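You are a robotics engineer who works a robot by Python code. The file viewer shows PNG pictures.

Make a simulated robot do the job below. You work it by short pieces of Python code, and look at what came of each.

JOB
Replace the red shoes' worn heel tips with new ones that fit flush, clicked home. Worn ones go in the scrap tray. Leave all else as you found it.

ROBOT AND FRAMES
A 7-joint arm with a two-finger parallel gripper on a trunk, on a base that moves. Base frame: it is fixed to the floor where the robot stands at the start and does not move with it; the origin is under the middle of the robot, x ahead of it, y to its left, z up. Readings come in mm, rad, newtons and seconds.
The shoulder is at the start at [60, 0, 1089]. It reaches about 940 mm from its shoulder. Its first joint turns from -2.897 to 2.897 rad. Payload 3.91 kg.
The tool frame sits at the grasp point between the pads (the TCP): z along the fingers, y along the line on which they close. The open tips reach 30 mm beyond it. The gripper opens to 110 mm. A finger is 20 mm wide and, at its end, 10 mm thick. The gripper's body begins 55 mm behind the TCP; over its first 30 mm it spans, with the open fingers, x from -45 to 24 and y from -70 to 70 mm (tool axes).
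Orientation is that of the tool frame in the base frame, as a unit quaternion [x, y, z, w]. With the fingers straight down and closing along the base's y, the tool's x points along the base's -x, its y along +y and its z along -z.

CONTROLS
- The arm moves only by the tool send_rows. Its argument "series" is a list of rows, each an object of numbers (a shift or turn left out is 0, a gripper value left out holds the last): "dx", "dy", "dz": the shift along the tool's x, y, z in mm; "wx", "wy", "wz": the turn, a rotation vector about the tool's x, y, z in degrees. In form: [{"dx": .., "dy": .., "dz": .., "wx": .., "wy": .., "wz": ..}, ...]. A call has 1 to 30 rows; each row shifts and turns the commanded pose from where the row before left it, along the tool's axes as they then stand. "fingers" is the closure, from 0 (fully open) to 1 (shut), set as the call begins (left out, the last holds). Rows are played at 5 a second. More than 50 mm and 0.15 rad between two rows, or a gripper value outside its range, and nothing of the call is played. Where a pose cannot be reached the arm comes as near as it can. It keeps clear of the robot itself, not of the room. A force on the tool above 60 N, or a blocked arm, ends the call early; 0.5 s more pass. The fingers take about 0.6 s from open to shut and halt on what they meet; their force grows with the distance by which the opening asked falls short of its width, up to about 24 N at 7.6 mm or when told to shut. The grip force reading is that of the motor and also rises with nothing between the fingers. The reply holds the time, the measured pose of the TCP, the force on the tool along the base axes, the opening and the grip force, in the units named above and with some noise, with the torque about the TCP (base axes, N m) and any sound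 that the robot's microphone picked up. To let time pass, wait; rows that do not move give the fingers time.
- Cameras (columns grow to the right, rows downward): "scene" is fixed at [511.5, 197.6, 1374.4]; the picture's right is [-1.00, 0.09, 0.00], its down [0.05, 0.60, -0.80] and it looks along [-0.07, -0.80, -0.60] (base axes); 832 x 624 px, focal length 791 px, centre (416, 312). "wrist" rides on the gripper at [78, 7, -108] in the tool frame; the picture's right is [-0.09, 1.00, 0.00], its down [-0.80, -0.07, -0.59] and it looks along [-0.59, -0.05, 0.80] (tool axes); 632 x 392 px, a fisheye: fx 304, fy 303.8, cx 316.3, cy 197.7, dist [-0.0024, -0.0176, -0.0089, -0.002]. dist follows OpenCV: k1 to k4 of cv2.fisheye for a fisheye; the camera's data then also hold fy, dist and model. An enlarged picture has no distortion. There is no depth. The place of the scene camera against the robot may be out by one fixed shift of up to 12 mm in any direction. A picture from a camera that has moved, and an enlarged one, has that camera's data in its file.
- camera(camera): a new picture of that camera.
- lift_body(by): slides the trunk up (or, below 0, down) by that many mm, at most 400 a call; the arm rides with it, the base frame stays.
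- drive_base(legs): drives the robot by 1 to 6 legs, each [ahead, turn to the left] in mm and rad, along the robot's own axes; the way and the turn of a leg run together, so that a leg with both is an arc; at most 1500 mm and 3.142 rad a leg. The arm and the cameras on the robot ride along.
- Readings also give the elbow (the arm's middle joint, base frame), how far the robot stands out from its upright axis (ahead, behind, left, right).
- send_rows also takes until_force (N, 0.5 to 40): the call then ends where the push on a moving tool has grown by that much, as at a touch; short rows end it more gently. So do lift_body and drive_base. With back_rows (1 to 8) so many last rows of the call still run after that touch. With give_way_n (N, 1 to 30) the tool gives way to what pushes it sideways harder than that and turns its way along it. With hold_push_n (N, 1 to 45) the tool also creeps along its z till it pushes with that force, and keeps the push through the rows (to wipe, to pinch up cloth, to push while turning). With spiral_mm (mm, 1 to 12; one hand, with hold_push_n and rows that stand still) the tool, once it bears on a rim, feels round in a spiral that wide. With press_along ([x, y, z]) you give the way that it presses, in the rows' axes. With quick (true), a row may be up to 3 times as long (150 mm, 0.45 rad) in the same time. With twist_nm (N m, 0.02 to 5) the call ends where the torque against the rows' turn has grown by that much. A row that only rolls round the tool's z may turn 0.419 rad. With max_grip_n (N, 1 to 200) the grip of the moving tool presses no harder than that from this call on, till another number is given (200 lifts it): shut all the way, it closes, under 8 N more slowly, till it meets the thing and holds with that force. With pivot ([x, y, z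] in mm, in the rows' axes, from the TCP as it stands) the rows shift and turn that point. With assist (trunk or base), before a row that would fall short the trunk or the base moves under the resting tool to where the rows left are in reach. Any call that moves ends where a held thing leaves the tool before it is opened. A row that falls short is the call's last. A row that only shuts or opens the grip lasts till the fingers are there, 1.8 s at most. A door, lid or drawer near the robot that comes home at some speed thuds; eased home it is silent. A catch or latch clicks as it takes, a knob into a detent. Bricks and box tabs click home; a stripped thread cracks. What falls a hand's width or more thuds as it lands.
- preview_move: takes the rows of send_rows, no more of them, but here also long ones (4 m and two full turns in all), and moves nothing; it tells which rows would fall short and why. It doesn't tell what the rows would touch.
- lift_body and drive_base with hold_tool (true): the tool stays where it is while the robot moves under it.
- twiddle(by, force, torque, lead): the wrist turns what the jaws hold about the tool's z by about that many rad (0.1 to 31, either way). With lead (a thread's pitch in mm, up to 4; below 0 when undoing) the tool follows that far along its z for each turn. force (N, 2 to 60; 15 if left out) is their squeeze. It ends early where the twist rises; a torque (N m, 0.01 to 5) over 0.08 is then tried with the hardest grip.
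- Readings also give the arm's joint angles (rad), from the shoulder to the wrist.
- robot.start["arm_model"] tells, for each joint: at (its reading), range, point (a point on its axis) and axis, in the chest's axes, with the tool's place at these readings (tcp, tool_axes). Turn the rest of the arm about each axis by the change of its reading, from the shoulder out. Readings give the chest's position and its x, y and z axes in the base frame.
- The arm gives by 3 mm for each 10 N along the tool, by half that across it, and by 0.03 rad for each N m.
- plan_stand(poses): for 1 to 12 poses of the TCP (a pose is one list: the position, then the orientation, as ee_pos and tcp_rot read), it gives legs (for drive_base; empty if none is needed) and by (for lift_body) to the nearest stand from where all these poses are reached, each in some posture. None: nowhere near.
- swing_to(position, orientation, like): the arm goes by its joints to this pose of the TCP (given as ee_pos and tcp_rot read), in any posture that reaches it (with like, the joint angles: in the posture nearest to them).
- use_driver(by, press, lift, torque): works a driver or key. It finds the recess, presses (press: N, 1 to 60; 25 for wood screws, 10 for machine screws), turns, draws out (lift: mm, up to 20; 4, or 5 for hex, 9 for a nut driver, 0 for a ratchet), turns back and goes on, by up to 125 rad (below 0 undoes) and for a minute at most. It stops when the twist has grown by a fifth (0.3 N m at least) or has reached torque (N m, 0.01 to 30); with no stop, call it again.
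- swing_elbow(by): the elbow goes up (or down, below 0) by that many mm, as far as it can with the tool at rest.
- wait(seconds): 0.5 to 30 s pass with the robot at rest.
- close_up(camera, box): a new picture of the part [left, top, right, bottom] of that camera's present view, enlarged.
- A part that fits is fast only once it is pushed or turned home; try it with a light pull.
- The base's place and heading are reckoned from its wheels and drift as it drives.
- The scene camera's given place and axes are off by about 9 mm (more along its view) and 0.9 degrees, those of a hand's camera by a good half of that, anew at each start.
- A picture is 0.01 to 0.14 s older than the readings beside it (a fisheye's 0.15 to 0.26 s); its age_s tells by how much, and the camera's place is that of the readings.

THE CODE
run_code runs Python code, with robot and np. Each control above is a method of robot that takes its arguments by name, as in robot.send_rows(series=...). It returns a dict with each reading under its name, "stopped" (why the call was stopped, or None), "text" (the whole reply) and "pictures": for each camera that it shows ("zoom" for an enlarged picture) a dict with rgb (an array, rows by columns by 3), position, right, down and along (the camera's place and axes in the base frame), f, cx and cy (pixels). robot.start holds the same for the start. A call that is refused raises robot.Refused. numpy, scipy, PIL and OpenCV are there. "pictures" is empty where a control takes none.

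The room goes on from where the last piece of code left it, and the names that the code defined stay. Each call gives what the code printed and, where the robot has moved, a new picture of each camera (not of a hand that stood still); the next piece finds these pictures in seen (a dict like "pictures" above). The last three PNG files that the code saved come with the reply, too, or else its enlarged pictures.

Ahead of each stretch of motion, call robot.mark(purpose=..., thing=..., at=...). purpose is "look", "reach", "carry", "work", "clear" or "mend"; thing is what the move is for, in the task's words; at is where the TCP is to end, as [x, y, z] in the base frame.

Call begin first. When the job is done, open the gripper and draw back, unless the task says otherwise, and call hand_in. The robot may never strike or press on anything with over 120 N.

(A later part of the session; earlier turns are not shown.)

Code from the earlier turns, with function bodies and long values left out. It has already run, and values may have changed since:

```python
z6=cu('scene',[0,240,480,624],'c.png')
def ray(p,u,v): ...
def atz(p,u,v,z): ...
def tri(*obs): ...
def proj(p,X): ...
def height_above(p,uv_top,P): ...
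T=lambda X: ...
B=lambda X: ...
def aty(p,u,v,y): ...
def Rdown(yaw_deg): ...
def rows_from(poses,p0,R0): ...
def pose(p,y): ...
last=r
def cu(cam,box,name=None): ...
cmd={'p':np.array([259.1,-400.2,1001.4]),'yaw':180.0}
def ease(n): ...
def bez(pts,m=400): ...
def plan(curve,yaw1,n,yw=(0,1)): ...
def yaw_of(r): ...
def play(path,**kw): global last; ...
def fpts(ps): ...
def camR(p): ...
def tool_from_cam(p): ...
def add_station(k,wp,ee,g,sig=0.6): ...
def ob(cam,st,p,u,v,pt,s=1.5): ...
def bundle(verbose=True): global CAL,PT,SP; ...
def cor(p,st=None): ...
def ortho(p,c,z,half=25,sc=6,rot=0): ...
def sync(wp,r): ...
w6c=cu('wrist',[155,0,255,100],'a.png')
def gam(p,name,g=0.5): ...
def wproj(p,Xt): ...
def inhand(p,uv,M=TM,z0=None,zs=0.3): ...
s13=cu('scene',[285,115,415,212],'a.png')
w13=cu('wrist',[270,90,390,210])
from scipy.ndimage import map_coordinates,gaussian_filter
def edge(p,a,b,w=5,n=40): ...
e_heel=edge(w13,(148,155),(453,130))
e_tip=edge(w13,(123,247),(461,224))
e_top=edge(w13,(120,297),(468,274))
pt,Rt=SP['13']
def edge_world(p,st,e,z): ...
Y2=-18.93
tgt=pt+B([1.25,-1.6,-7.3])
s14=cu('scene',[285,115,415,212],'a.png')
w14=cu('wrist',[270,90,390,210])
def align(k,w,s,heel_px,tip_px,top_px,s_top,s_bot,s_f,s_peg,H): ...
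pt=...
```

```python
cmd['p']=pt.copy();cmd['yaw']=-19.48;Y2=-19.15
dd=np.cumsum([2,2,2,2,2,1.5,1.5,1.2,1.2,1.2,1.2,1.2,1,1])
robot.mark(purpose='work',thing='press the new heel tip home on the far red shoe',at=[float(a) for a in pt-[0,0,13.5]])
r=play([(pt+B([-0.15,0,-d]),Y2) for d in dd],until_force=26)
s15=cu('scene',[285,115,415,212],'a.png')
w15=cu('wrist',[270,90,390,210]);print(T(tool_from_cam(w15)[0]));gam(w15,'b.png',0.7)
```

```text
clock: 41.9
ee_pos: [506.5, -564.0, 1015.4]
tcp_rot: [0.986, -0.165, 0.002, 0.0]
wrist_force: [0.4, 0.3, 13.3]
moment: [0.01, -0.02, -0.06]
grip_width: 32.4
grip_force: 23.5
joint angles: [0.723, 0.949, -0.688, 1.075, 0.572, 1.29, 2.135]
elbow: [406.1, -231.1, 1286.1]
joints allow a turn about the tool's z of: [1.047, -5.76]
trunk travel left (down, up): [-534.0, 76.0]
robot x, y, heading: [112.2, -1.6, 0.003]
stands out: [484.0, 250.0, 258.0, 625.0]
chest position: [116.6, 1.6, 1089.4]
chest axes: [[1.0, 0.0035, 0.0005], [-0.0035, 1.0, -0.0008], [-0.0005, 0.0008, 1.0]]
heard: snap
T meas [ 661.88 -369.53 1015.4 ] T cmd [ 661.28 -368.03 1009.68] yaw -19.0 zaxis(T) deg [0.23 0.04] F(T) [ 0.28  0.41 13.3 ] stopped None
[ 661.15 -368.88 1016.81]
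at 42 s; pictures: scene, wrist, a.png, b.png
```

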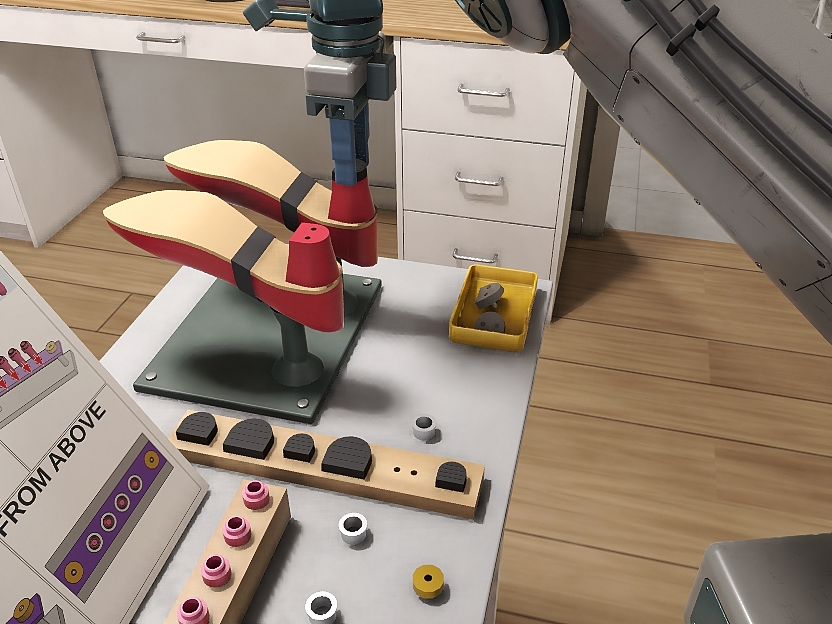

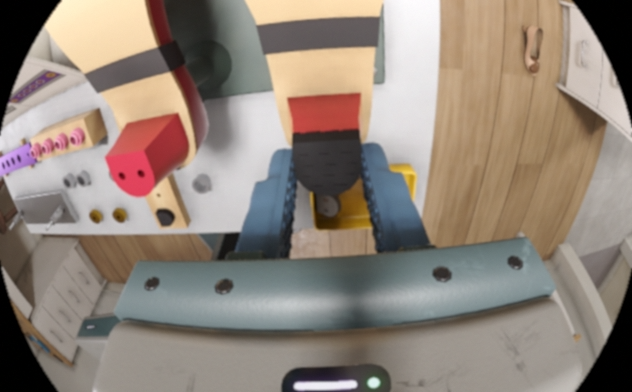

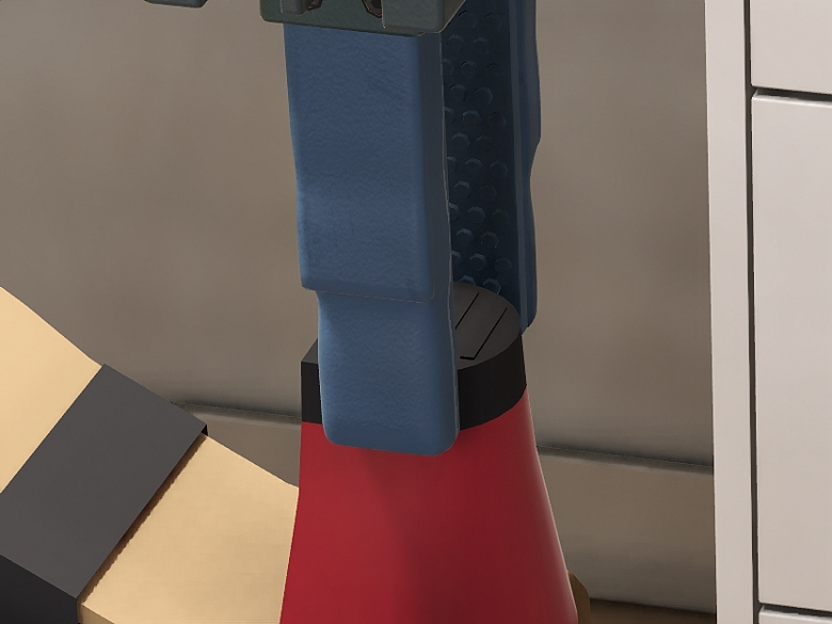

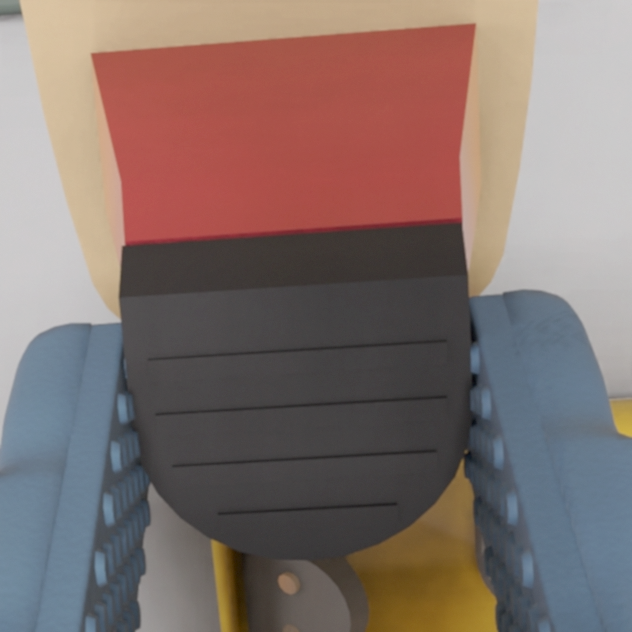

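```python
robot.mark(purpose='work',thing='check the new heel tip on the far red shoe with a light pull',at=[float(a) for a in cmd['p']+[0,0,9.5]])
r=play([(cmd['p']+[0,0,3],Y2)])
if r['wrist_force'][2]>3:
    d=(r['wrist_force'][2]+3.5)*0.55;p=cmd['p'].copy()
    r=play([(p+[0,0,d*0.5],Y2),(p+[0,0,d*0.8],Y2),(p+[0,0,d],Y2)])
s16=cu('scene',[285,115,415,212],'a.png')
w16=cu('wrist',[270,90,390,210]);print(T(tool_from_cam(w16)[0]));gam(w16,'b.png',0.7)
```

```text
clock: 42.2
ee_pos: [506.5, -564.0, 1015.4]
tcp_rot: [0.986, -0.165, 0.003, 0.0]
wrist_force: [0.6, 0.2, 10.6]
moment: [0.0, 0.0, -0.04]
grip_width: 32.4
grip_force: 24.0
joint angles: [0.723, 0.949, -0.688, 1.073, 0.572, 1.292, 2.135]
elbow: [406.1, -231.1, 1286.1]
joints allow a turn about the tool's z of: [1.047, -5.76]
trunk travel left (down, up): [-534.0, 76.0]
robot x, y, heading: [112.2, -1.6, 0.003]
stands out: [485.0, 250.0, 258.0, 625.0]
chest position: [116.6, 1.5, 1089.4]
chest axes: [[1.0, 0.0035, 0.0005], [-0.0035, 1.0, -0.0007], [-0.0005, 0.0007, 1.0]]
T meas [ 661.88 -369.53 1015.4 ] T cmd [ 661.28 -368.03 1012.68] yaw -19.0 zaxis(T) deg [0.34 0.06] F(T) [ 0.5   0.38 10.6 ] stopped None
clock: 43.0
ee_pos: [506.8, -564.2, 1015.4]
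tcp_rot: [0.986, -0.166, -0.001, -0.003]
wrist_force: [-1.9, 0.3, -6.1]
moment: [0.02, 0.07, -0.05]
grip_width: 32.4
grip_force: 23.8
joint angles: [0.723, 0.951, -0.689, 1.066, 0.567, 1.302, 2.14]
elbow: [406.7, -233.1, 1287.0]
joints allow a turn about the tool's z of: [1.047, -5.76]
trunk travel left (down, up): [-534.0, 76.0]
robot x, y, heading: [112.1, -1.6, 0.003]
stands out: [486.0, 250.0, 258.0, 626.0]
chest position: [117.4, -0.6, 1088.6]
chest axes: [[1.0, 0.0033, -0.0001], [-0.0033, 1.0, 0.0004], [0.0001, -0.0004, 1.0]]
T meas [ 662.23 -369.62 1015.4 ] T cmd [ 661.28 -368.03 1020.44] yaw -19.11 zaxis(T) deg [-0.17  0.32] F(T) [-1.89 -0.33 -6.1 ] stopped None
[ 661.95 -368.18 1016.38]
at 43 s; pictures: scene, wrist, a.png, b.png
```

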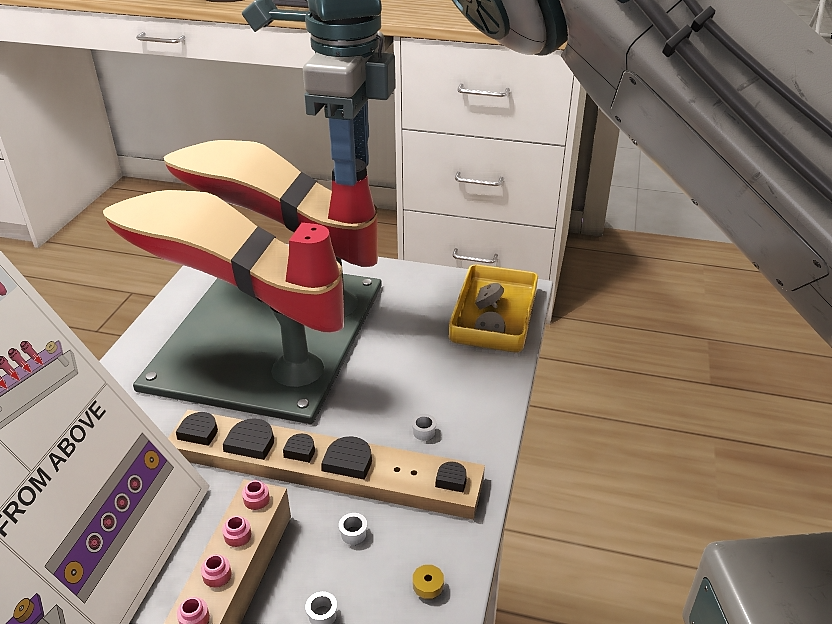

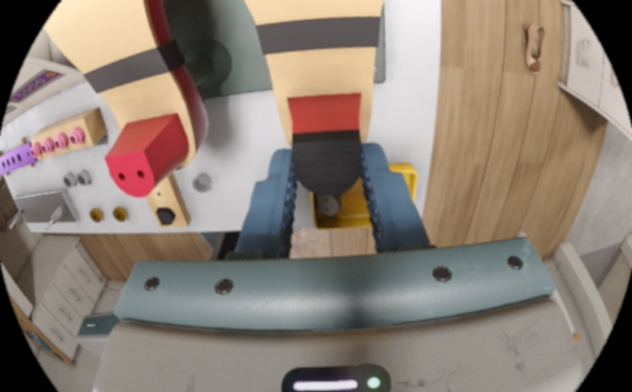

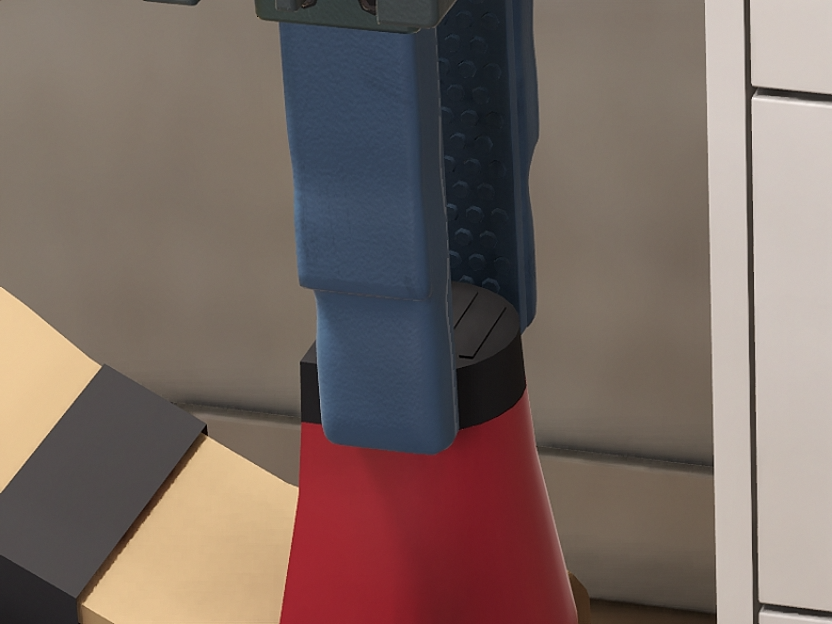

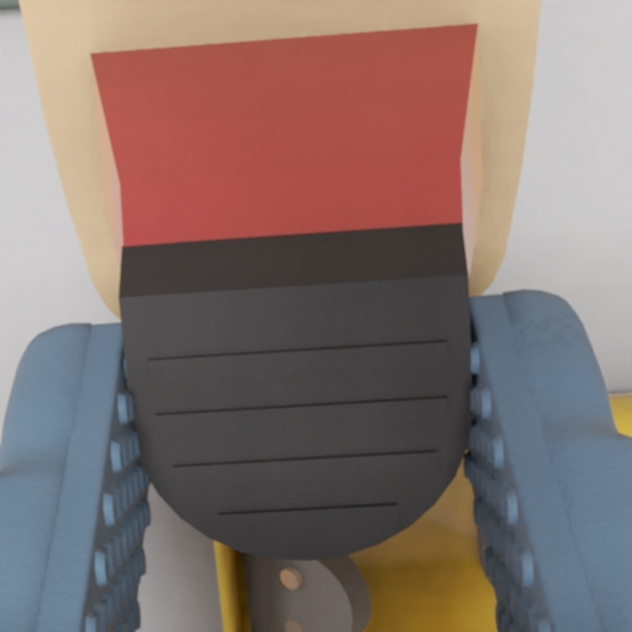

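```python
def plane(p,a,b):
    o,d1=ray(p,*a);_,d2=ray(p,*b);n=np.cross(d1,d2);return n/np.linalg.norm(n),o
n1,o1=plane(cor(z6),(340,403),(0,18));n2,o2=plane(cor(w6c,'6'),(196,372),(55,0))
BE=[]
for z in (804,900,950,1000,1050,1100):
    X=np.linalg.solve(np.array([n1,n2,[0,0,1]]),[n1@o1,n2@o2,z]);BE.append(T(X));print('board edge',T(X))
for q in [(440,0),(520,160),(590,312)]:print('shoe edge',T(atz(cor(w6c,'6'),*q,985)),T(atz(cor(w6c,'6'),*q,960)))
start=B([661.6,-368.3,1019.5]);tgt=B([751.2,-136.3,868])
cmd_save=dict(cmd);cmd['p']=start
path=plan(bez([start,B([661.6,-368.3,1110]),B([730,-160,1120]),B([748,-136,1060]),B([751.2,-136.3,1000]),tgt]),70.7,20,(0.05,0.65))
cmd.update(cmd_save)
print(np.array([np.r_[T(p),y] for p,y in path]),np.abs(np.diff([y for p,y in path])).max())
```

```text
board edge [722.35 -85.67 804.  ]
board edge [ 849.92 -136.5   900.  ]
board edge [ 916.36 -162.98  950.  ]
board edge [ 982.8  -189.46 1000.  ]
board edge [1049.25 -215.93 1050.  ]
board edge [1115.69 -242.41 1100.  ]
shoe edge [ 760.51 -214.96  985.  ] [ 763.42 -208.32  960.  ]
shoe edge [ 748.27 -219.07  985.  ] [ 749.   -213.16  960.  ]
shoe edge [ 735.11 -222.88  985.  ] [ 733.5  -217.64  960.  ]
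[[ 661.67 -368.1  1023.88  -19.15]
 [ 662.66 -365.1  1036.61  -19.15]
 [ 666.57 -353.39 1054.57  -13.42]
 [ 673.41 -333.19 1069.83   -4.62]
 [ 681.34 -310.17 1079.72    4.19]
 [ 689.82 -285.95 1085.5    13.  ]
 [ 698.65 -261.28 1087.72   21.81]
 [ 707.69 -236.61 1086.43   30.62]
 [ 716.8  -212.49 1081.27   39.43]
 [ 725.7  -189.78 1071.51   48.24]
 [ 733.87 -169.99 1056.33   57.05]
 [ 740.53 -154.97 1035.87   65.86]
 [ 745.19 -145.44 1011.85   70.7 ]
 [ 748.08 -140.24  986.23   70.7 ]
 [ 749.74 -137.74  960.09   70.7 ]
 [ 750.62 -136.7   933.8    70.7 ]
 [ 751.04 -136.36  907.48   70.7 ]
 [ 751.17 -136.3   885.55   70.7 ]
 [ 751.2  -136.3   872.39   70.7 ]
 [ 751.2  -136.3   868.     70.7 ]] 8.808823529411775
at 43 s; pictures: none, as the robot has not moved
```

```python
n2,o2=plane(cor(w6c,'6'),(196,372),(0,240))
for z in (804,900,950,1000,1050,1100):
    X=np.linalg.solve(np.array([n1,n2,[0,0,1]]),[n1@o1,n2@o2,z]);print('board edge',T(X))
print('foot',T(atz(cor(w6c,'6'),55,0,803)))
wb=cu('wrist',[0,0,130,130],'a.png')
```

```text
board edge [721.43 -85.04 804.  ]
board edge [773.98 -84.46 900.  ]
board edge [801.35 -84.17 950.  ]
board edge [ 828.72  -83.87 1000.  ]
board edge [ 856.09  -83.57 1050.  ]
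board edge [ 883.46  -83.27 1100.  ]
foot [789.94 -85.77 803.  ]
at 43 s; pictures: a.png
```

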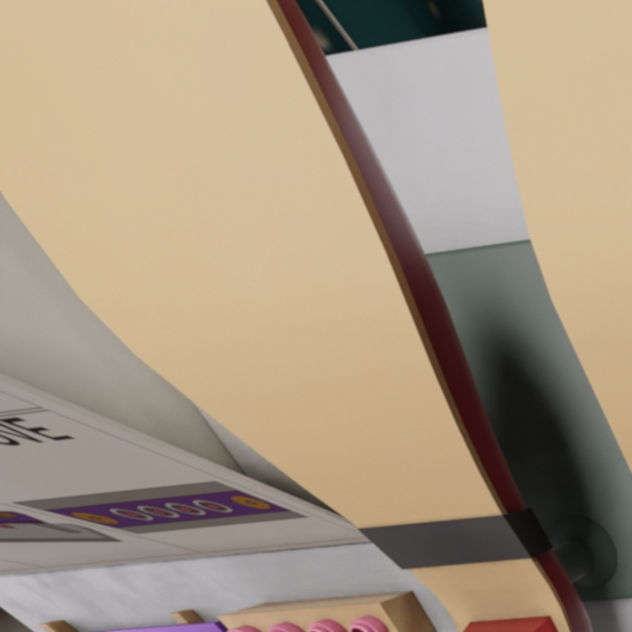

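```python
robot.mark(purpose='clear',thing='let go of the fitted heel tip on the far red shoe',at=[float(a) for a in start])
r=play([(cmd['p'],Y2)],fingers=0.635)
if r['grip_width']>38.5:
    s17=cu('scene',[285,115,415,212],'c.png')
    cmd['p']=np.array(r['ee_pos'])+B([-0.5,0.8,0.8]);start=cmd['p'].copy()
    path=plan(bez([start,start+[0,0,92],B([730,-160,1120]),B([748,-136,1060]),B([751.2,-136.3,1000]),tgt]),70.7,21,(0.05,0.66))
    robot.mark(purpose='reach',thing='second new heel tip of the fitting (middle) size',at=[float(a) for a in B([751.2,-136.3,849])])
    r=play(path)
    s18=cu('scene',[135,375,275,480],'a.png')
    w18=cu('wrist',[270,90,390,210]);print(T(tool_from_cam(w18)[0]));gam(w18,'b.png')
    add_station('18',w18,r['ee_pos'],r['grip_width'])
```

```text
clock: 44.0
ee_pos: [506.2, -563.8, 1017.0]
tcp_rot: [0.986, -0.166, -0.002, -0.003]
wrist_force: [0.4, 0.0, 0.4]
mean force: [-0.03, 0.18, -0.33]
moment: [0.0, 0.0, 0.05]
grip_width: 40.1
grip_force: 0.1
joint angles: [0.724, 0.955, -0.688, 1.063, 0.567, 1.306, 2.142]
elbow: [406.3, -232.4, 1280.3]
joints allow a turn about the tool's z of: [1.047, -5.76]
trunk travel left (down, up): [-534.0, 76.0]
robot x, y, heading: [112.2, -1.6, 0.003]
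stands out: [486.0, 250.0, 258.0, 627.0]
chest position: [117.3, -0.3, 1088.8]
chest axes: [[1.0, 0.0037, 0.0], [-0.0037, 1.0, 0.0001], [0.0, -0.0001, 1.0]]
T meas [ 661.53 -369.44 1017.  ] T cmd [ 661.28 -368.03 1020.44] yaw -19.11 zaxis(T) deg [-0.28  0.3 ] F(T) [0.38 0.13 0.4 ] stopped None
clock: 48.6
ee_pos: [668.5, -371.0, 868.7]
tcp_rot: [0.815, 0.58, -0.001, -0.001]
wrist_force: [-0.6, -0.3, -0.6]
moment: [0.01, 0.05, 0.01]
grip_width: 40.1
grip_force: 0.0
joint angles: [0.456, 0.972, -0.325, 1.36, 0.349, 0.867, 1.033]
elbow: [471.4, -155.9, 1274.8]
joints allow a turn about the tool's z of: [2.269, -4.887]
trunk travel left (down, up): [-534.0, 76.0]
robot x, y, heading: [112.2, -1.6, 0.003]
stands out: [611.0, 250.0, 258.0, 431.0]
chest position: [117.3, -0.2, 1088.8]
chest axes: [[1.0, 0.0035, 0.0], [-0.0035, 1.0, 0.0001], [0.0, -0.0001, 1.0]]
T meas [ 752.63 -134.46  868.7 ] T cmd [ 751.2 -136.3  868. ] yaw 70.88 zaxis(T) deg [-0.16 -0.03] F(T) [-0.47 -0.48 -0.6 ] stopped None
[ 752.38 -133.73  869.84]
at 49 s; pictures: scene, wrist, c.png, a.png, b.png
```

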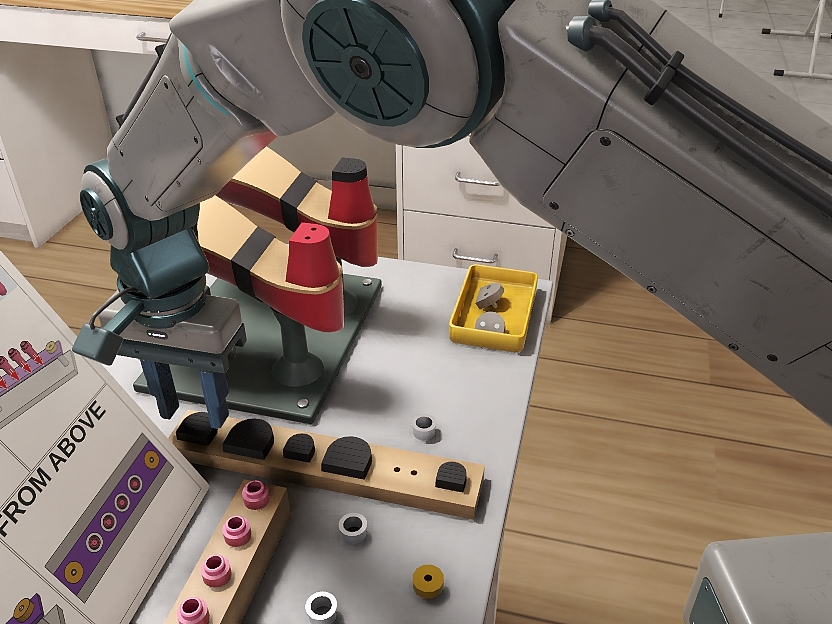

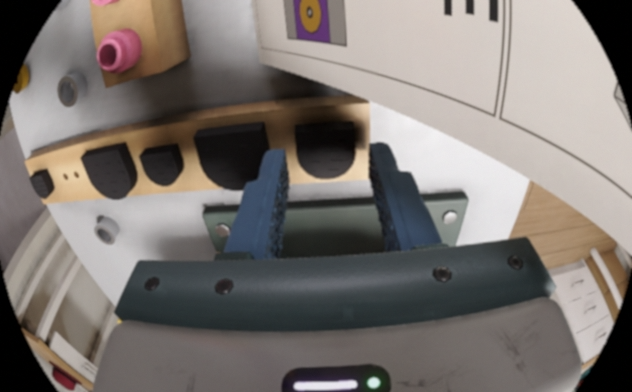

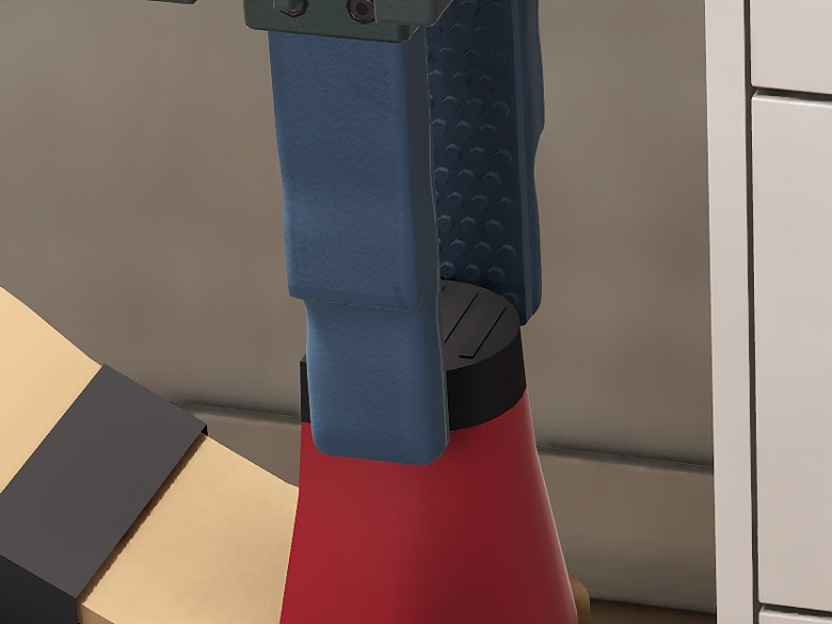

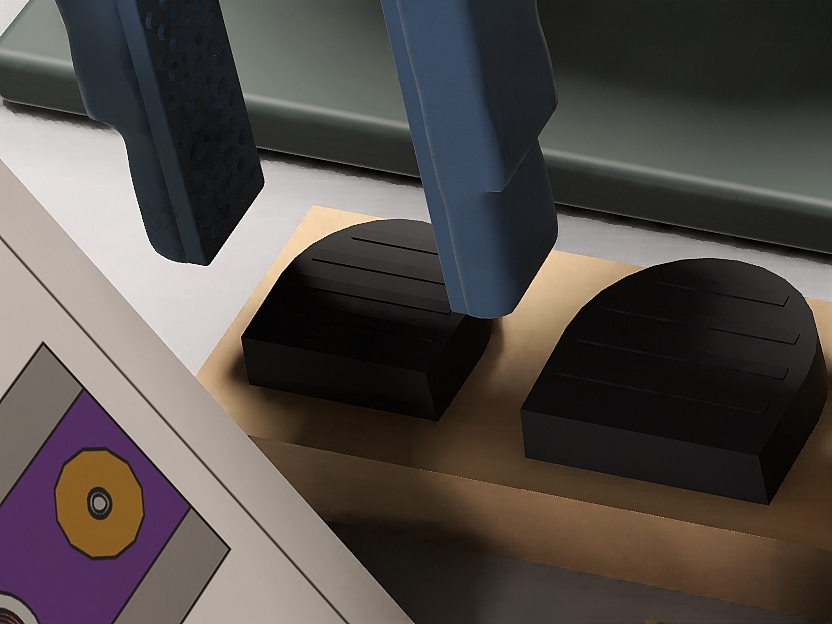

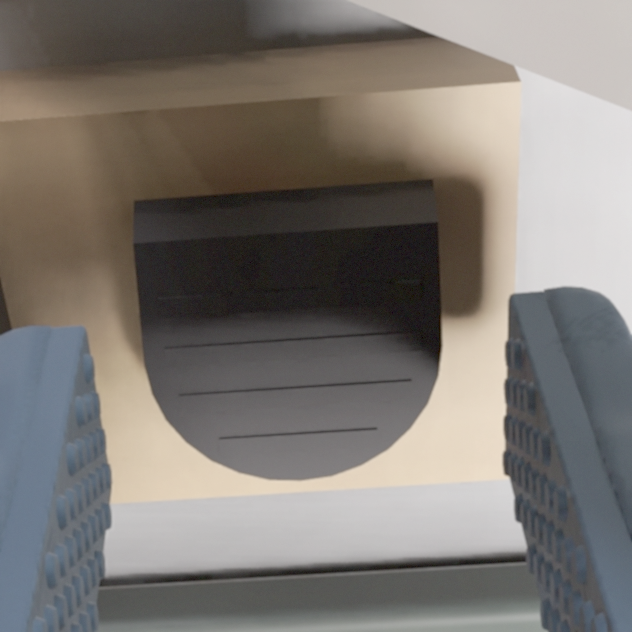

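```python
for n,u,v in [('T1m',134,243),('T1p',438,222),('T1mb',135,201),('T1pb',433,180),('R3',509,480)][:4]:ob('w','18',w18,u,v,n)
ob('w','18',w18,85,326,('f',1,-1));ob('w','18',w18,510,294,('f',1,1))
ob('s',None,s18,437,421,'T1mb');ob('s',None,s18,249,384,'T1pb')
ob('s','18',s18,208,266,('f',1,1),2);ob('s','18',s18,265,185,('f',-1,1),2);ob('s','18',s18,450,312,('f',1,-1),2)
bundle(False)
pt,Rt=SP['18'];print(T(pt),np.degrees(np.arctan2(Rt[1,0],Rt[0,0])))
for n in ('T1m','T1p','T1mb','T1pb','T2p'):print(n,T(PT[n]),Rt.T@(PT[n]-pt))
s18b=cu('scene',[300,140,400,215],'a.png')
```

```text
[ 752.   -134.06  869.09] 71.01158644006567
T1m [ 735.51 -121.03  827.45] [ 12.97 -16.53  41.64]
T1p [ 767.31 -121.31  827.48] [12.73 15.27 41.63]
T1mb [ 735.17 -120.28  817.74] [ 13.71 -16.88  51.35]
T1pb [ 767.77 -120.51  817.99] [13.52 15.72 51.12]
T2p [ 717.58 -117.32  827.46] [ 16.65 -34.46  41.63]
at 49 s; pictures: a.png
```

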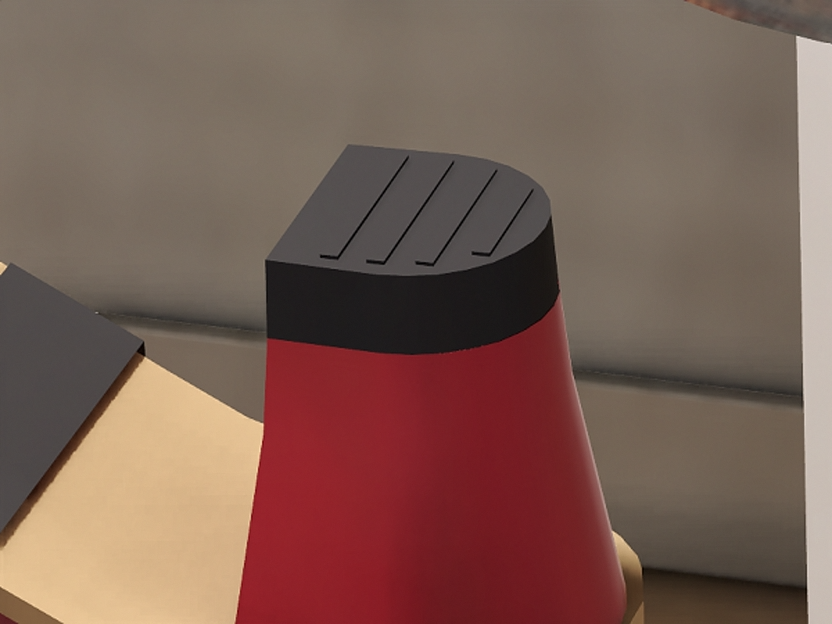

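```python
cmd['p']=pt.copy();cmd['yaw']=71.0;YR=70.6
tgt=B([751.8,-136.15,848.8])
robot.mark(purpose='reach',thing='second new heel tip of the fitting (middle) size',at=[float(a) for a in tgt])
r=play([(tgt+[0,0,h],YR) for h in (16,11.5,7,3,0)],until_force=4)
s19=cu('scene',[135,375,275,480],'a.png')
w19=cu('wrist',[270,90,390,210]);print(T(tool_from_cam(w19)[0]));gam(w19,'b.png')
add_station('19',w19,r['ee_pos'],r['grip_width'])
```

```text
clock: 50.1
ee_pos: [666.5, -373.4, 850.1]
tcp_rot: [0.817, 0.576, 0.0, -0.001]
wrist_force: [-0.5, -0.3, 0.0]
moment: [-0.01, -0.03, -0.03]
grip_width: 40.1
grip_force: 0.0
joint angles: [0.466, 1.005, -0.318, 1.356, 0.36, 0.838, 1.03]
elbow: [477.6, -162.4, 1261.5]
joints allow a turn about the tool's z of: [2.269, -4.887]
trunk travel left (down, up): [-534.0, 76.0]
robot x, y, heading: [112.2, -1.6, 0.003]
stands out: [609.0, 250.0, 258.0, 434.0]
chest position: [117.3, -0.2, 1088.8]
chest axes: [[1.0, 0.0035, 0.0], [-0.0035, 1.0, 0.0], [0.0, 0.0, 1.0]]
T meas [ 751.52 -137.38  850.1 ] T cmd [ 751.8  -136.15  848.8 ] yaw 70.37 zaxis(T) deg [-0.09  0.07] F(T) [-0.38 -0.45  0.  ] stopped None
[ 750.77 -136.01  849.99]
at 50 s; pictures: scene, wrist, a.png, b.png
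```

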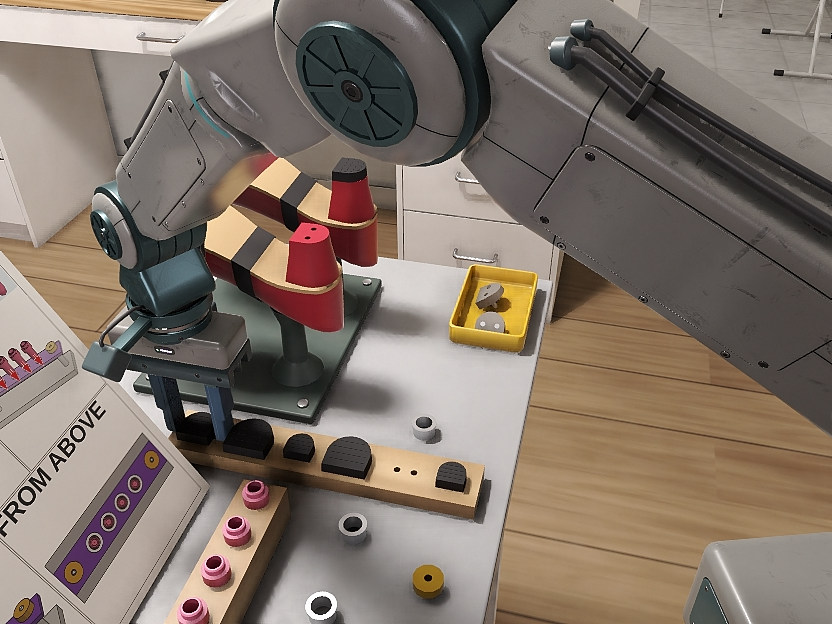

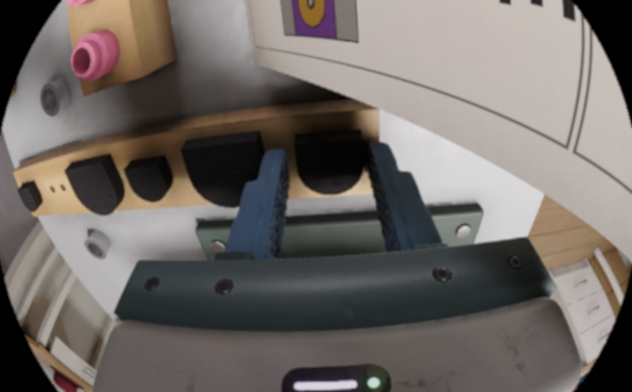

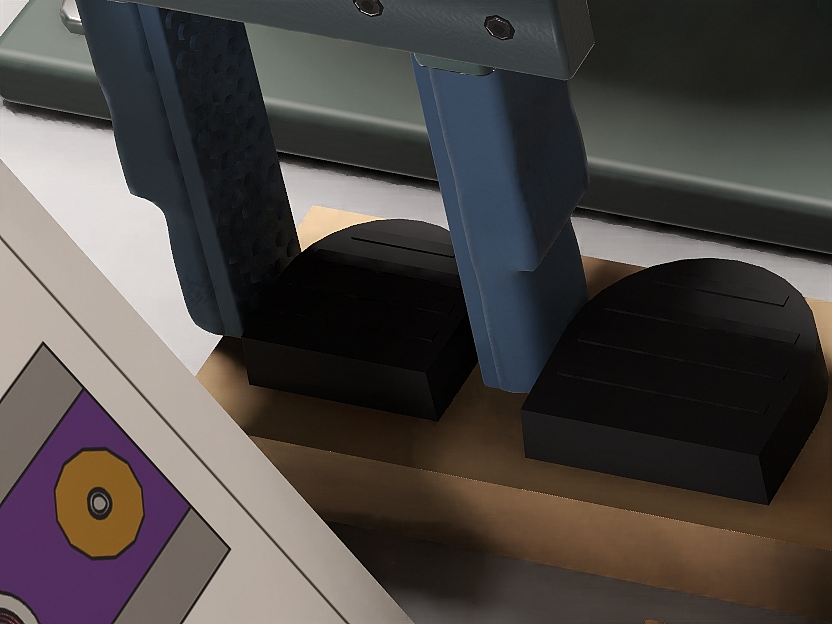

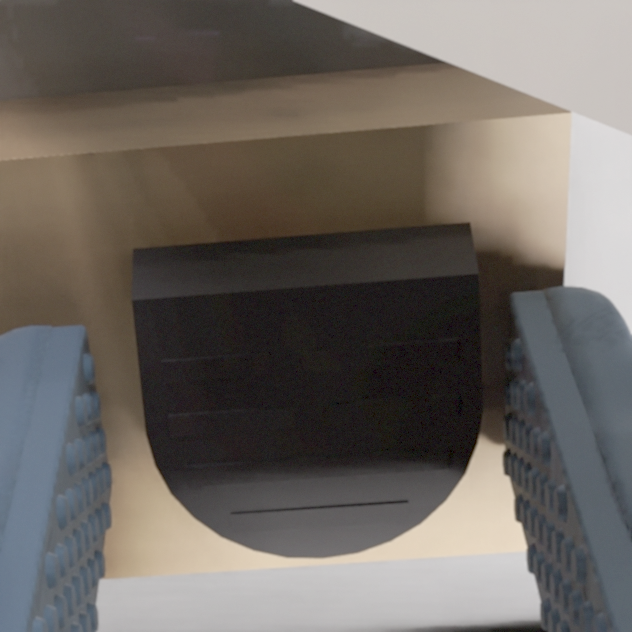

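```python
print('before',inhand(w19,[(133,300),(478,274),(134,249),(470,223)]))
sync(w19,last);p=cmd['p']+B([0.7,0,0])
r=play([(p,YR)],fingers=1.0)
if 31.5<r['grip_width']<34:
    robot.mark(purpose='carry',thing='new heel tip to the near red shoe',at=[float(a) for a in B([662.6,-248.7,1017])])
    r=play([(p+[0,0,h],YR) for h in (3,7,12,17,22)],until_force=20)
s20=cu('scene',[135,375,275,480],'a.png')
w20=cu('wrist',[270,90,390,210]);print(T(tool_from_cam(w20)[0]));gam(w20,'b.png')
```

```text
before (array([ 1.41,  1.02, 32.52,  0.03]), array([ 0.29,  0.5 , -0.41,  0.52, -0.14, -0.53,  0.28, -0.55]))
clock: 50.7
ee_pos: [667.7, -374.2, 849.6]
tcp_rot: [0.817, 0.576, 0.0, -0.001]
wrist_force: [-0.1, 0.4, -0.4]
moment: [-0.01, 0.0, -0.02]
grip_width: 32.5
grip_force: 24.4
joint angles: [0.466, 1.009, -0.318, 1.347, 0.36, 0.843, 1.031]
elbow: [476.7, -160.3, 1263.0]
joints allow a turn about the tool's z of: [2.269, -4.887]
trunk travel left (down, up): [-534.0, 76.0]
robot x, y, heading: [112.2, -1.6, 0.003]
stands out: [610.0, 250.0, 258.0, 436.0]
chest position: [117.3, -0.3, 1088.8]
chest axes: [[1.0, 0.0035, -0.0001], [-0.0035, 1.0, 0.0001], [0.0001, -0.0001, 1.0]]
T meas [ 752.91 -137.75  849.6 ] T cmd [ 751.77 -136.56  850.04] yaw 70.37 zaxis(T) deg [-0.09  0.07] F(T) [-0.22  0.35 -0.4 ] stopped None
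clock: 52.1
ee_pos: [667.6, -373.3, 872.1]
tcp_rot: [0.817, 0.576, -0.001, 0.0]
wrist_force: [1.3, 0.3, 1.1]
moment: [-0.02, -0.01, -0.01]
grip_width: 32.5
grip_force: 24.1
joint angles: [0.459, 0.97, -0.328, 1.354, 0.351, 0.874, 1.038]
elbow: [469.6, -158.1, 1272.6]
joints allow a turn about the tool's z of: [2.269, -4.887]
trunk travel left (down, up): [-534.0, 76.0]
robot x, y, heading: [112.2, -1.6, 0.003]
stands out: [610.0, 250.0, 258.0, 434.0]
chest position: [117.3, -0.1, 1088.8]
chest axes: [[1.0, 0.0035, 0.0], [-0.0035, 1.0, -0.0001], [0.0, 0.0001, 1.0]]
T meas [ 752.52 -136.93  872.1 ] T cmd [ 751.77 -136.56  872.04] yaw 70.37 zaxis(T) deg [-0.07 -0.09] F(T) [1.13 0.7  1.1 ] stopped None
[ 750.89 -135.62  871.66]
at 52 s; pictures: scene, wrist, a.png, b.png
```

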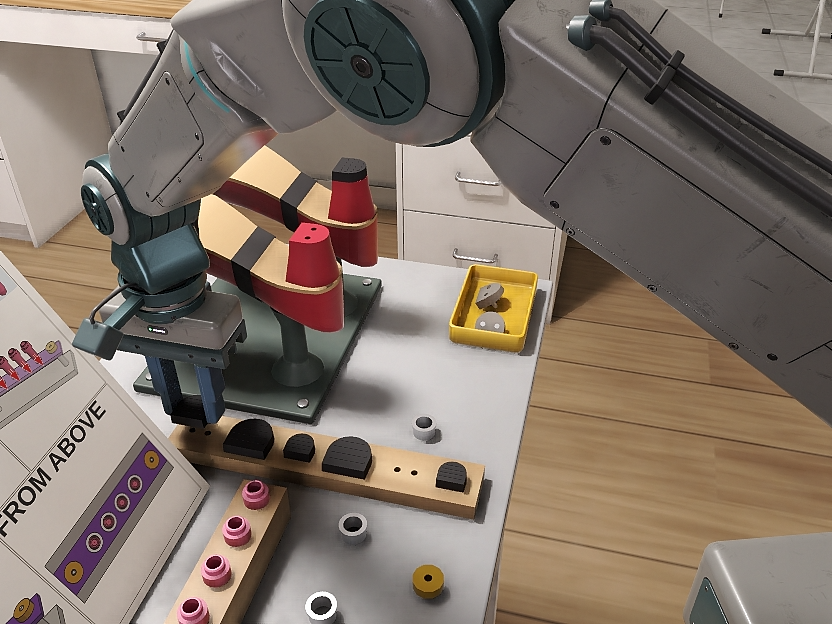

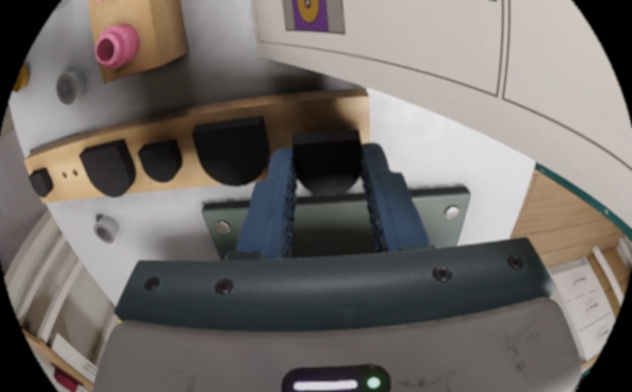

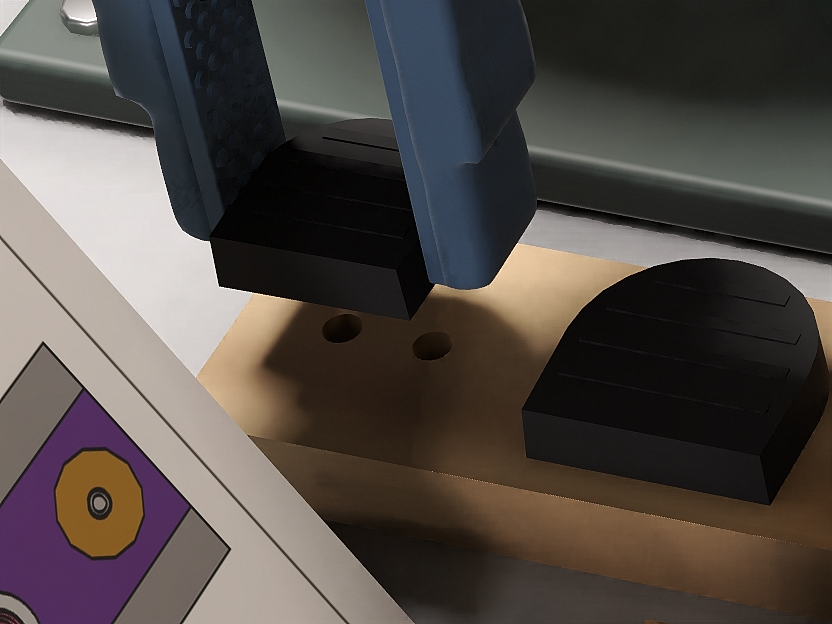

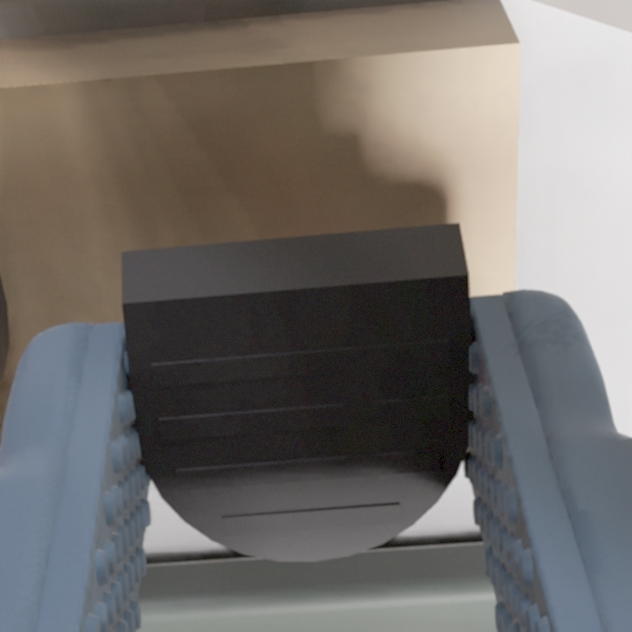

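```python
ih,e=inhand(w20,[(123,304),(468,275),(123,253),(459,224)]);print(ih,e)
Y1=-19.55+ih[3]
sync(w20,last);cmd['yaw']=70.45
tgt=B([664.37-ih[0],-248.7,1038])
path=plan(bez([cmd['p'],B([748,-134,970]),B([715,-136,1065]),B([663,-248.7,1090]),tgt]),Y1,23,(0.34,0.93))
print(np.array([np.r_[T(p),y] for p,y in path]),np.abs(np.diff([y for p,y in path])).max())
robot.mark(purpose='carry',thing='new heel tip to the near red shoe',at=[float(a) for a in tgt-[0,0,21]])
r=play(path)
s21=cu('scene',[245,170,375,267],'a.png')
w21=cu('wrist',[270,90,390,210]);print(T(tool_from_cam(w21)[0]));gam(w21,'b.png',0.7)
add_station('21',w21,last['ee_pos'],last['grip_width'])
```

```text
[ 1.37  0.14 32.25 -0.53] [-0.46  0.6  -1.16  0.61  0.66 -0.62  1.06 -0.66]
[[ 751.45 -136.09  874.23   70.45]
 [ 751.1  -135.96  881.41   70.45]
 [ 750.24 -135.82  893.36   70.45]
 [ 748.77 -135.88  907.66   70.45]
 [ 746.84 -136.29  921.9    70.45]
 [ 744.42 -137.16  936.04   70.45]
 [ 741.52 -138.61  950.05   70.45]
 [ 738.12 -140.74  963.85   70.45]
 [ 734.22 -143.65  977.38   65.08]
 [ 729.81 -147.45  990.52   57.41]
 [ 724.92 -152.23 1003.16   49.74]
 [ 719.55 -158.07 1015.14   42.06]
 [ 713.73 -165.01 1026.3    34.39]
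 [ 707.52 -173.08 1036.44   26.72]
 [ 700.97 -182.27 1045.33   19.05]
 [ 694.16 -192.54 1052.71   11.38]
 [ 687.17 -203.8  1058.25    3.71]
 [ 680.11 -215.88 1061.45   -3.97]
 [ 673.21 -228.45 1061.41  -11.64]
 [ 667.07 -240.32 1056.46  -19.31]
 [ 663.76 -247.08 1047.35  -20.08]
 [ 663.04 -248.61 1040.39  -20.08]
 [ 663.   -248.7  1038.    -20.08]] 7.671702764064591
clock: 57.0
ee_pos: [545.4, -450.5, 1037.0]
tcp_rot: [0.985, -0.173, 0.0, -0.002]
wrist_force: [0.6, -0.5, -0.5]
moment: [0.04, 0.01, -0.03]
grip_width: 32.5
grip_force: 24.2
joint angles: [0.426, 0.756, -0.759, 1.422, 0.539, 1.176, 2.236]
elbow: [425.4, -139.3, 1348.4]
joints allow a turn about the tool's z of: [1.047, -6.283]
trunk travel left (down, up): [-534.0, 76.0]
robot x, y, heading: [112.2, -1.6, 0.003]
stands out: [525.0, 250.0, 258.0, 514.0]
chest position: [117.3, -0.4, 1088.8]
chest axes: [[1.0, 0.0035, -0.0001], [-0.0035, 1.0, 0.0002], [0.0001, -0.0002, 1.0]]
T meas [ 661.92 -249.55 1037.  ] T cmd [ 663.  -248.7 1038. ] yaw -19.92 zaxis(T) deg [-0.04  0.23] F(T) [ 0.73 -0.28 -0.5 ] stopped None
[ 661.83 -249.35 1038.31]
at 57 s; pictures: scene, wrist, a.png, b.png
```

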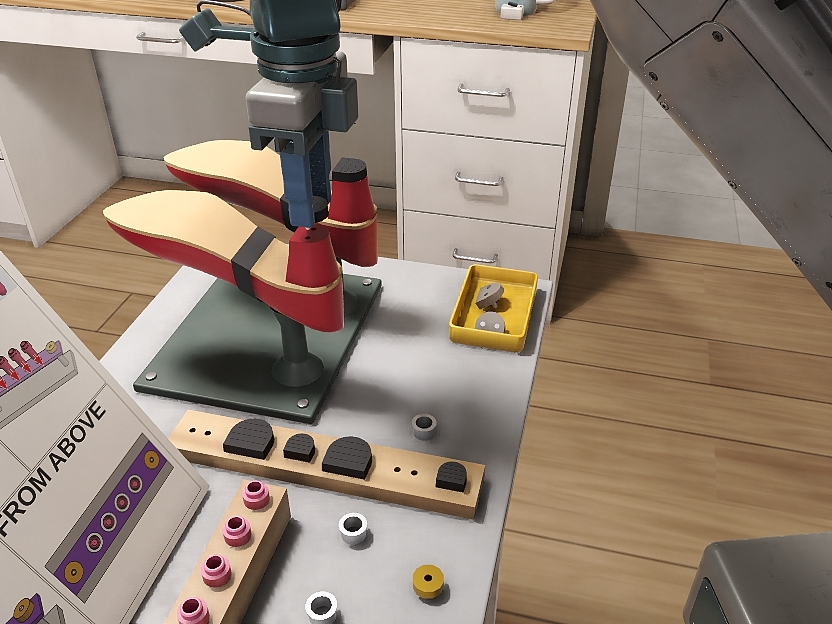

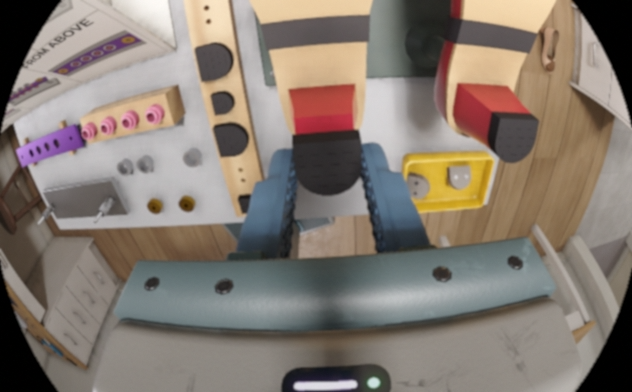

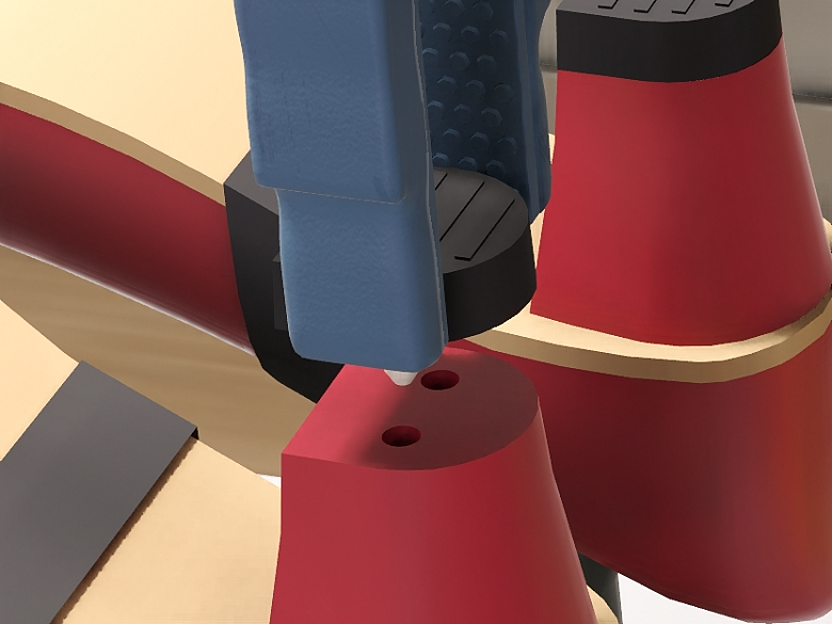

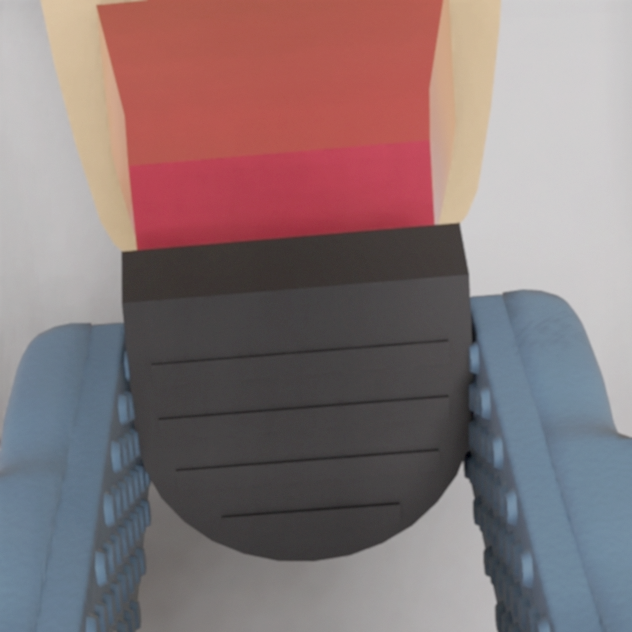

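```python
pt=align('21',w21,s21,((130,166),(430,140)),((123,252),(459,223)),((123,303),(468,274)),(273,261),(275,329),(448,344),(402,381),'H1')
w21b=cu('wrist',[440,75,550,185]);gam(w21b,'a.png',0.7)
```

```text
[ 662.07 -249.29 1037.49] -19.78823175837485 [  0.08  -0.02 -57.3 ]
N21a [ 678.26 -233.7  1015.86] [ 15.91 -15.85  21.65]
N21c [ 678.74 -233.01 1005.31] [ 16.38 -16.55  32.2 ]
H1A [ 679.19 -232.83  995.52] [ 16.81 -16.74  41.99]
H1C [ 679.68 -232.3   984.94] [ 17.28 -17.28  52.57]
H1h1 [ 664.53 -240.6   985.05] [ 2.26 -8.74 52.44]
heel (array([ 679.44, -248.8 ,  984.94]), np.float64(32.61502779574044), np.float64(-0.6296515624589133))
tip (array([ 678.62, -249.48, 1005.31]), np.float64(32.944105557774215), np.float64(-0.4506958469004626))
top (array([ 678.16, -249.64, 1015.86]), np.float64(31.92531697493068), np.float64(-0.4580181035525102))
peg [ 663.86 -241.19  994.07]
at 57 s; pictures: a.png
```

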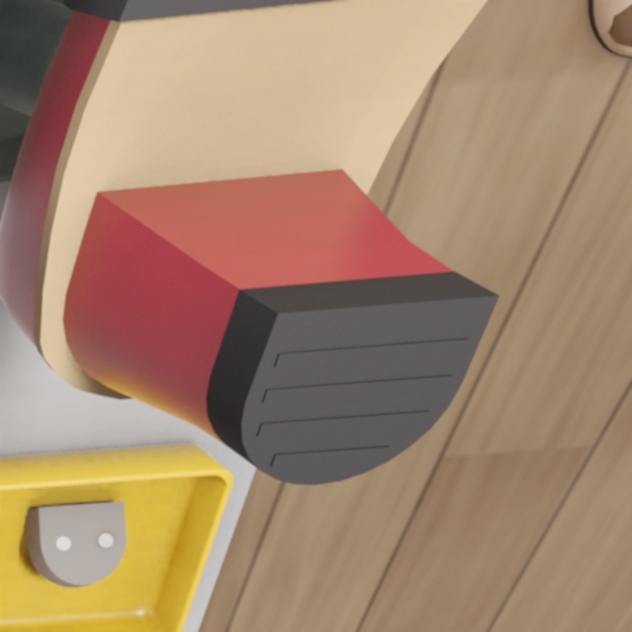

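```python
cmd['p']=pt.copy();cmd['yaw']=-19.79;Y1=-19.9
tgt=pt+B([0.75,0.7,-7.2])
robot.mark(purpose='carry',thing='new heel tip onto the near red shoe',at=[float(a) for a in pt+B([0.75,0.7,-20.4])])
r=play([(tgt+[0,0,3],Y1),(tgt,Y1)],until_force=5)
s22=cu('scene',[245,170,375,267]);gam(s22,'a.png',0.7)
w22=cu('wrist',[270,90,390,210]);print(T(tool_from_cam(w22)[0]));gam(w22,'b.png',0.7)
add_station('22',w22,last['ee_pos'],last['grip_width'])
```

```text
clock: 57.9
ee_pos: [547.9, -451.0, 1028.9]
tcp_rot: [0.985, -0.172, 0.001, -0.002]
wrist_force: [0.4, 0.0, -0.1]
moment: [-0.01, -0.03, 0.05]
grip_width: 32.5
grip_force: 23.4
joint angles: [0.426, 0.764, -0.754, 1.429, 0.545, 1.162, 2.232]
elbow: [425.4, -140.3, 1345.2]
joints allow a turn about the tool's z of: [1.047, -6.283]
trunk travel left (down, up): [-534.0, 76.0]
robot x, y, heading: [112.2, -1.6, 0.003]
stands out: [526.0, 250.0, 258.0, 513.0]
chest position: [117.3, -0.2, 1088.8]
chest axes: [[1.0, 0.0035, -0.0001], [-0.0035, 1.0, 0.0], [0.0001, 0.0, 1.0]]
T meas [ 664.45 -249.21 1028.9 ] T cmd [ 662.82 -248.59 1030.29] yaw -19.81 zaxis(T) deg [0.08 0.24] F(T) [ 0.38  0.13 -0.1 ] stopped None
[ 663.04 -248.34 1029.02]
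at 58 s; pictures: scene, wrist, a.png, b.png
```

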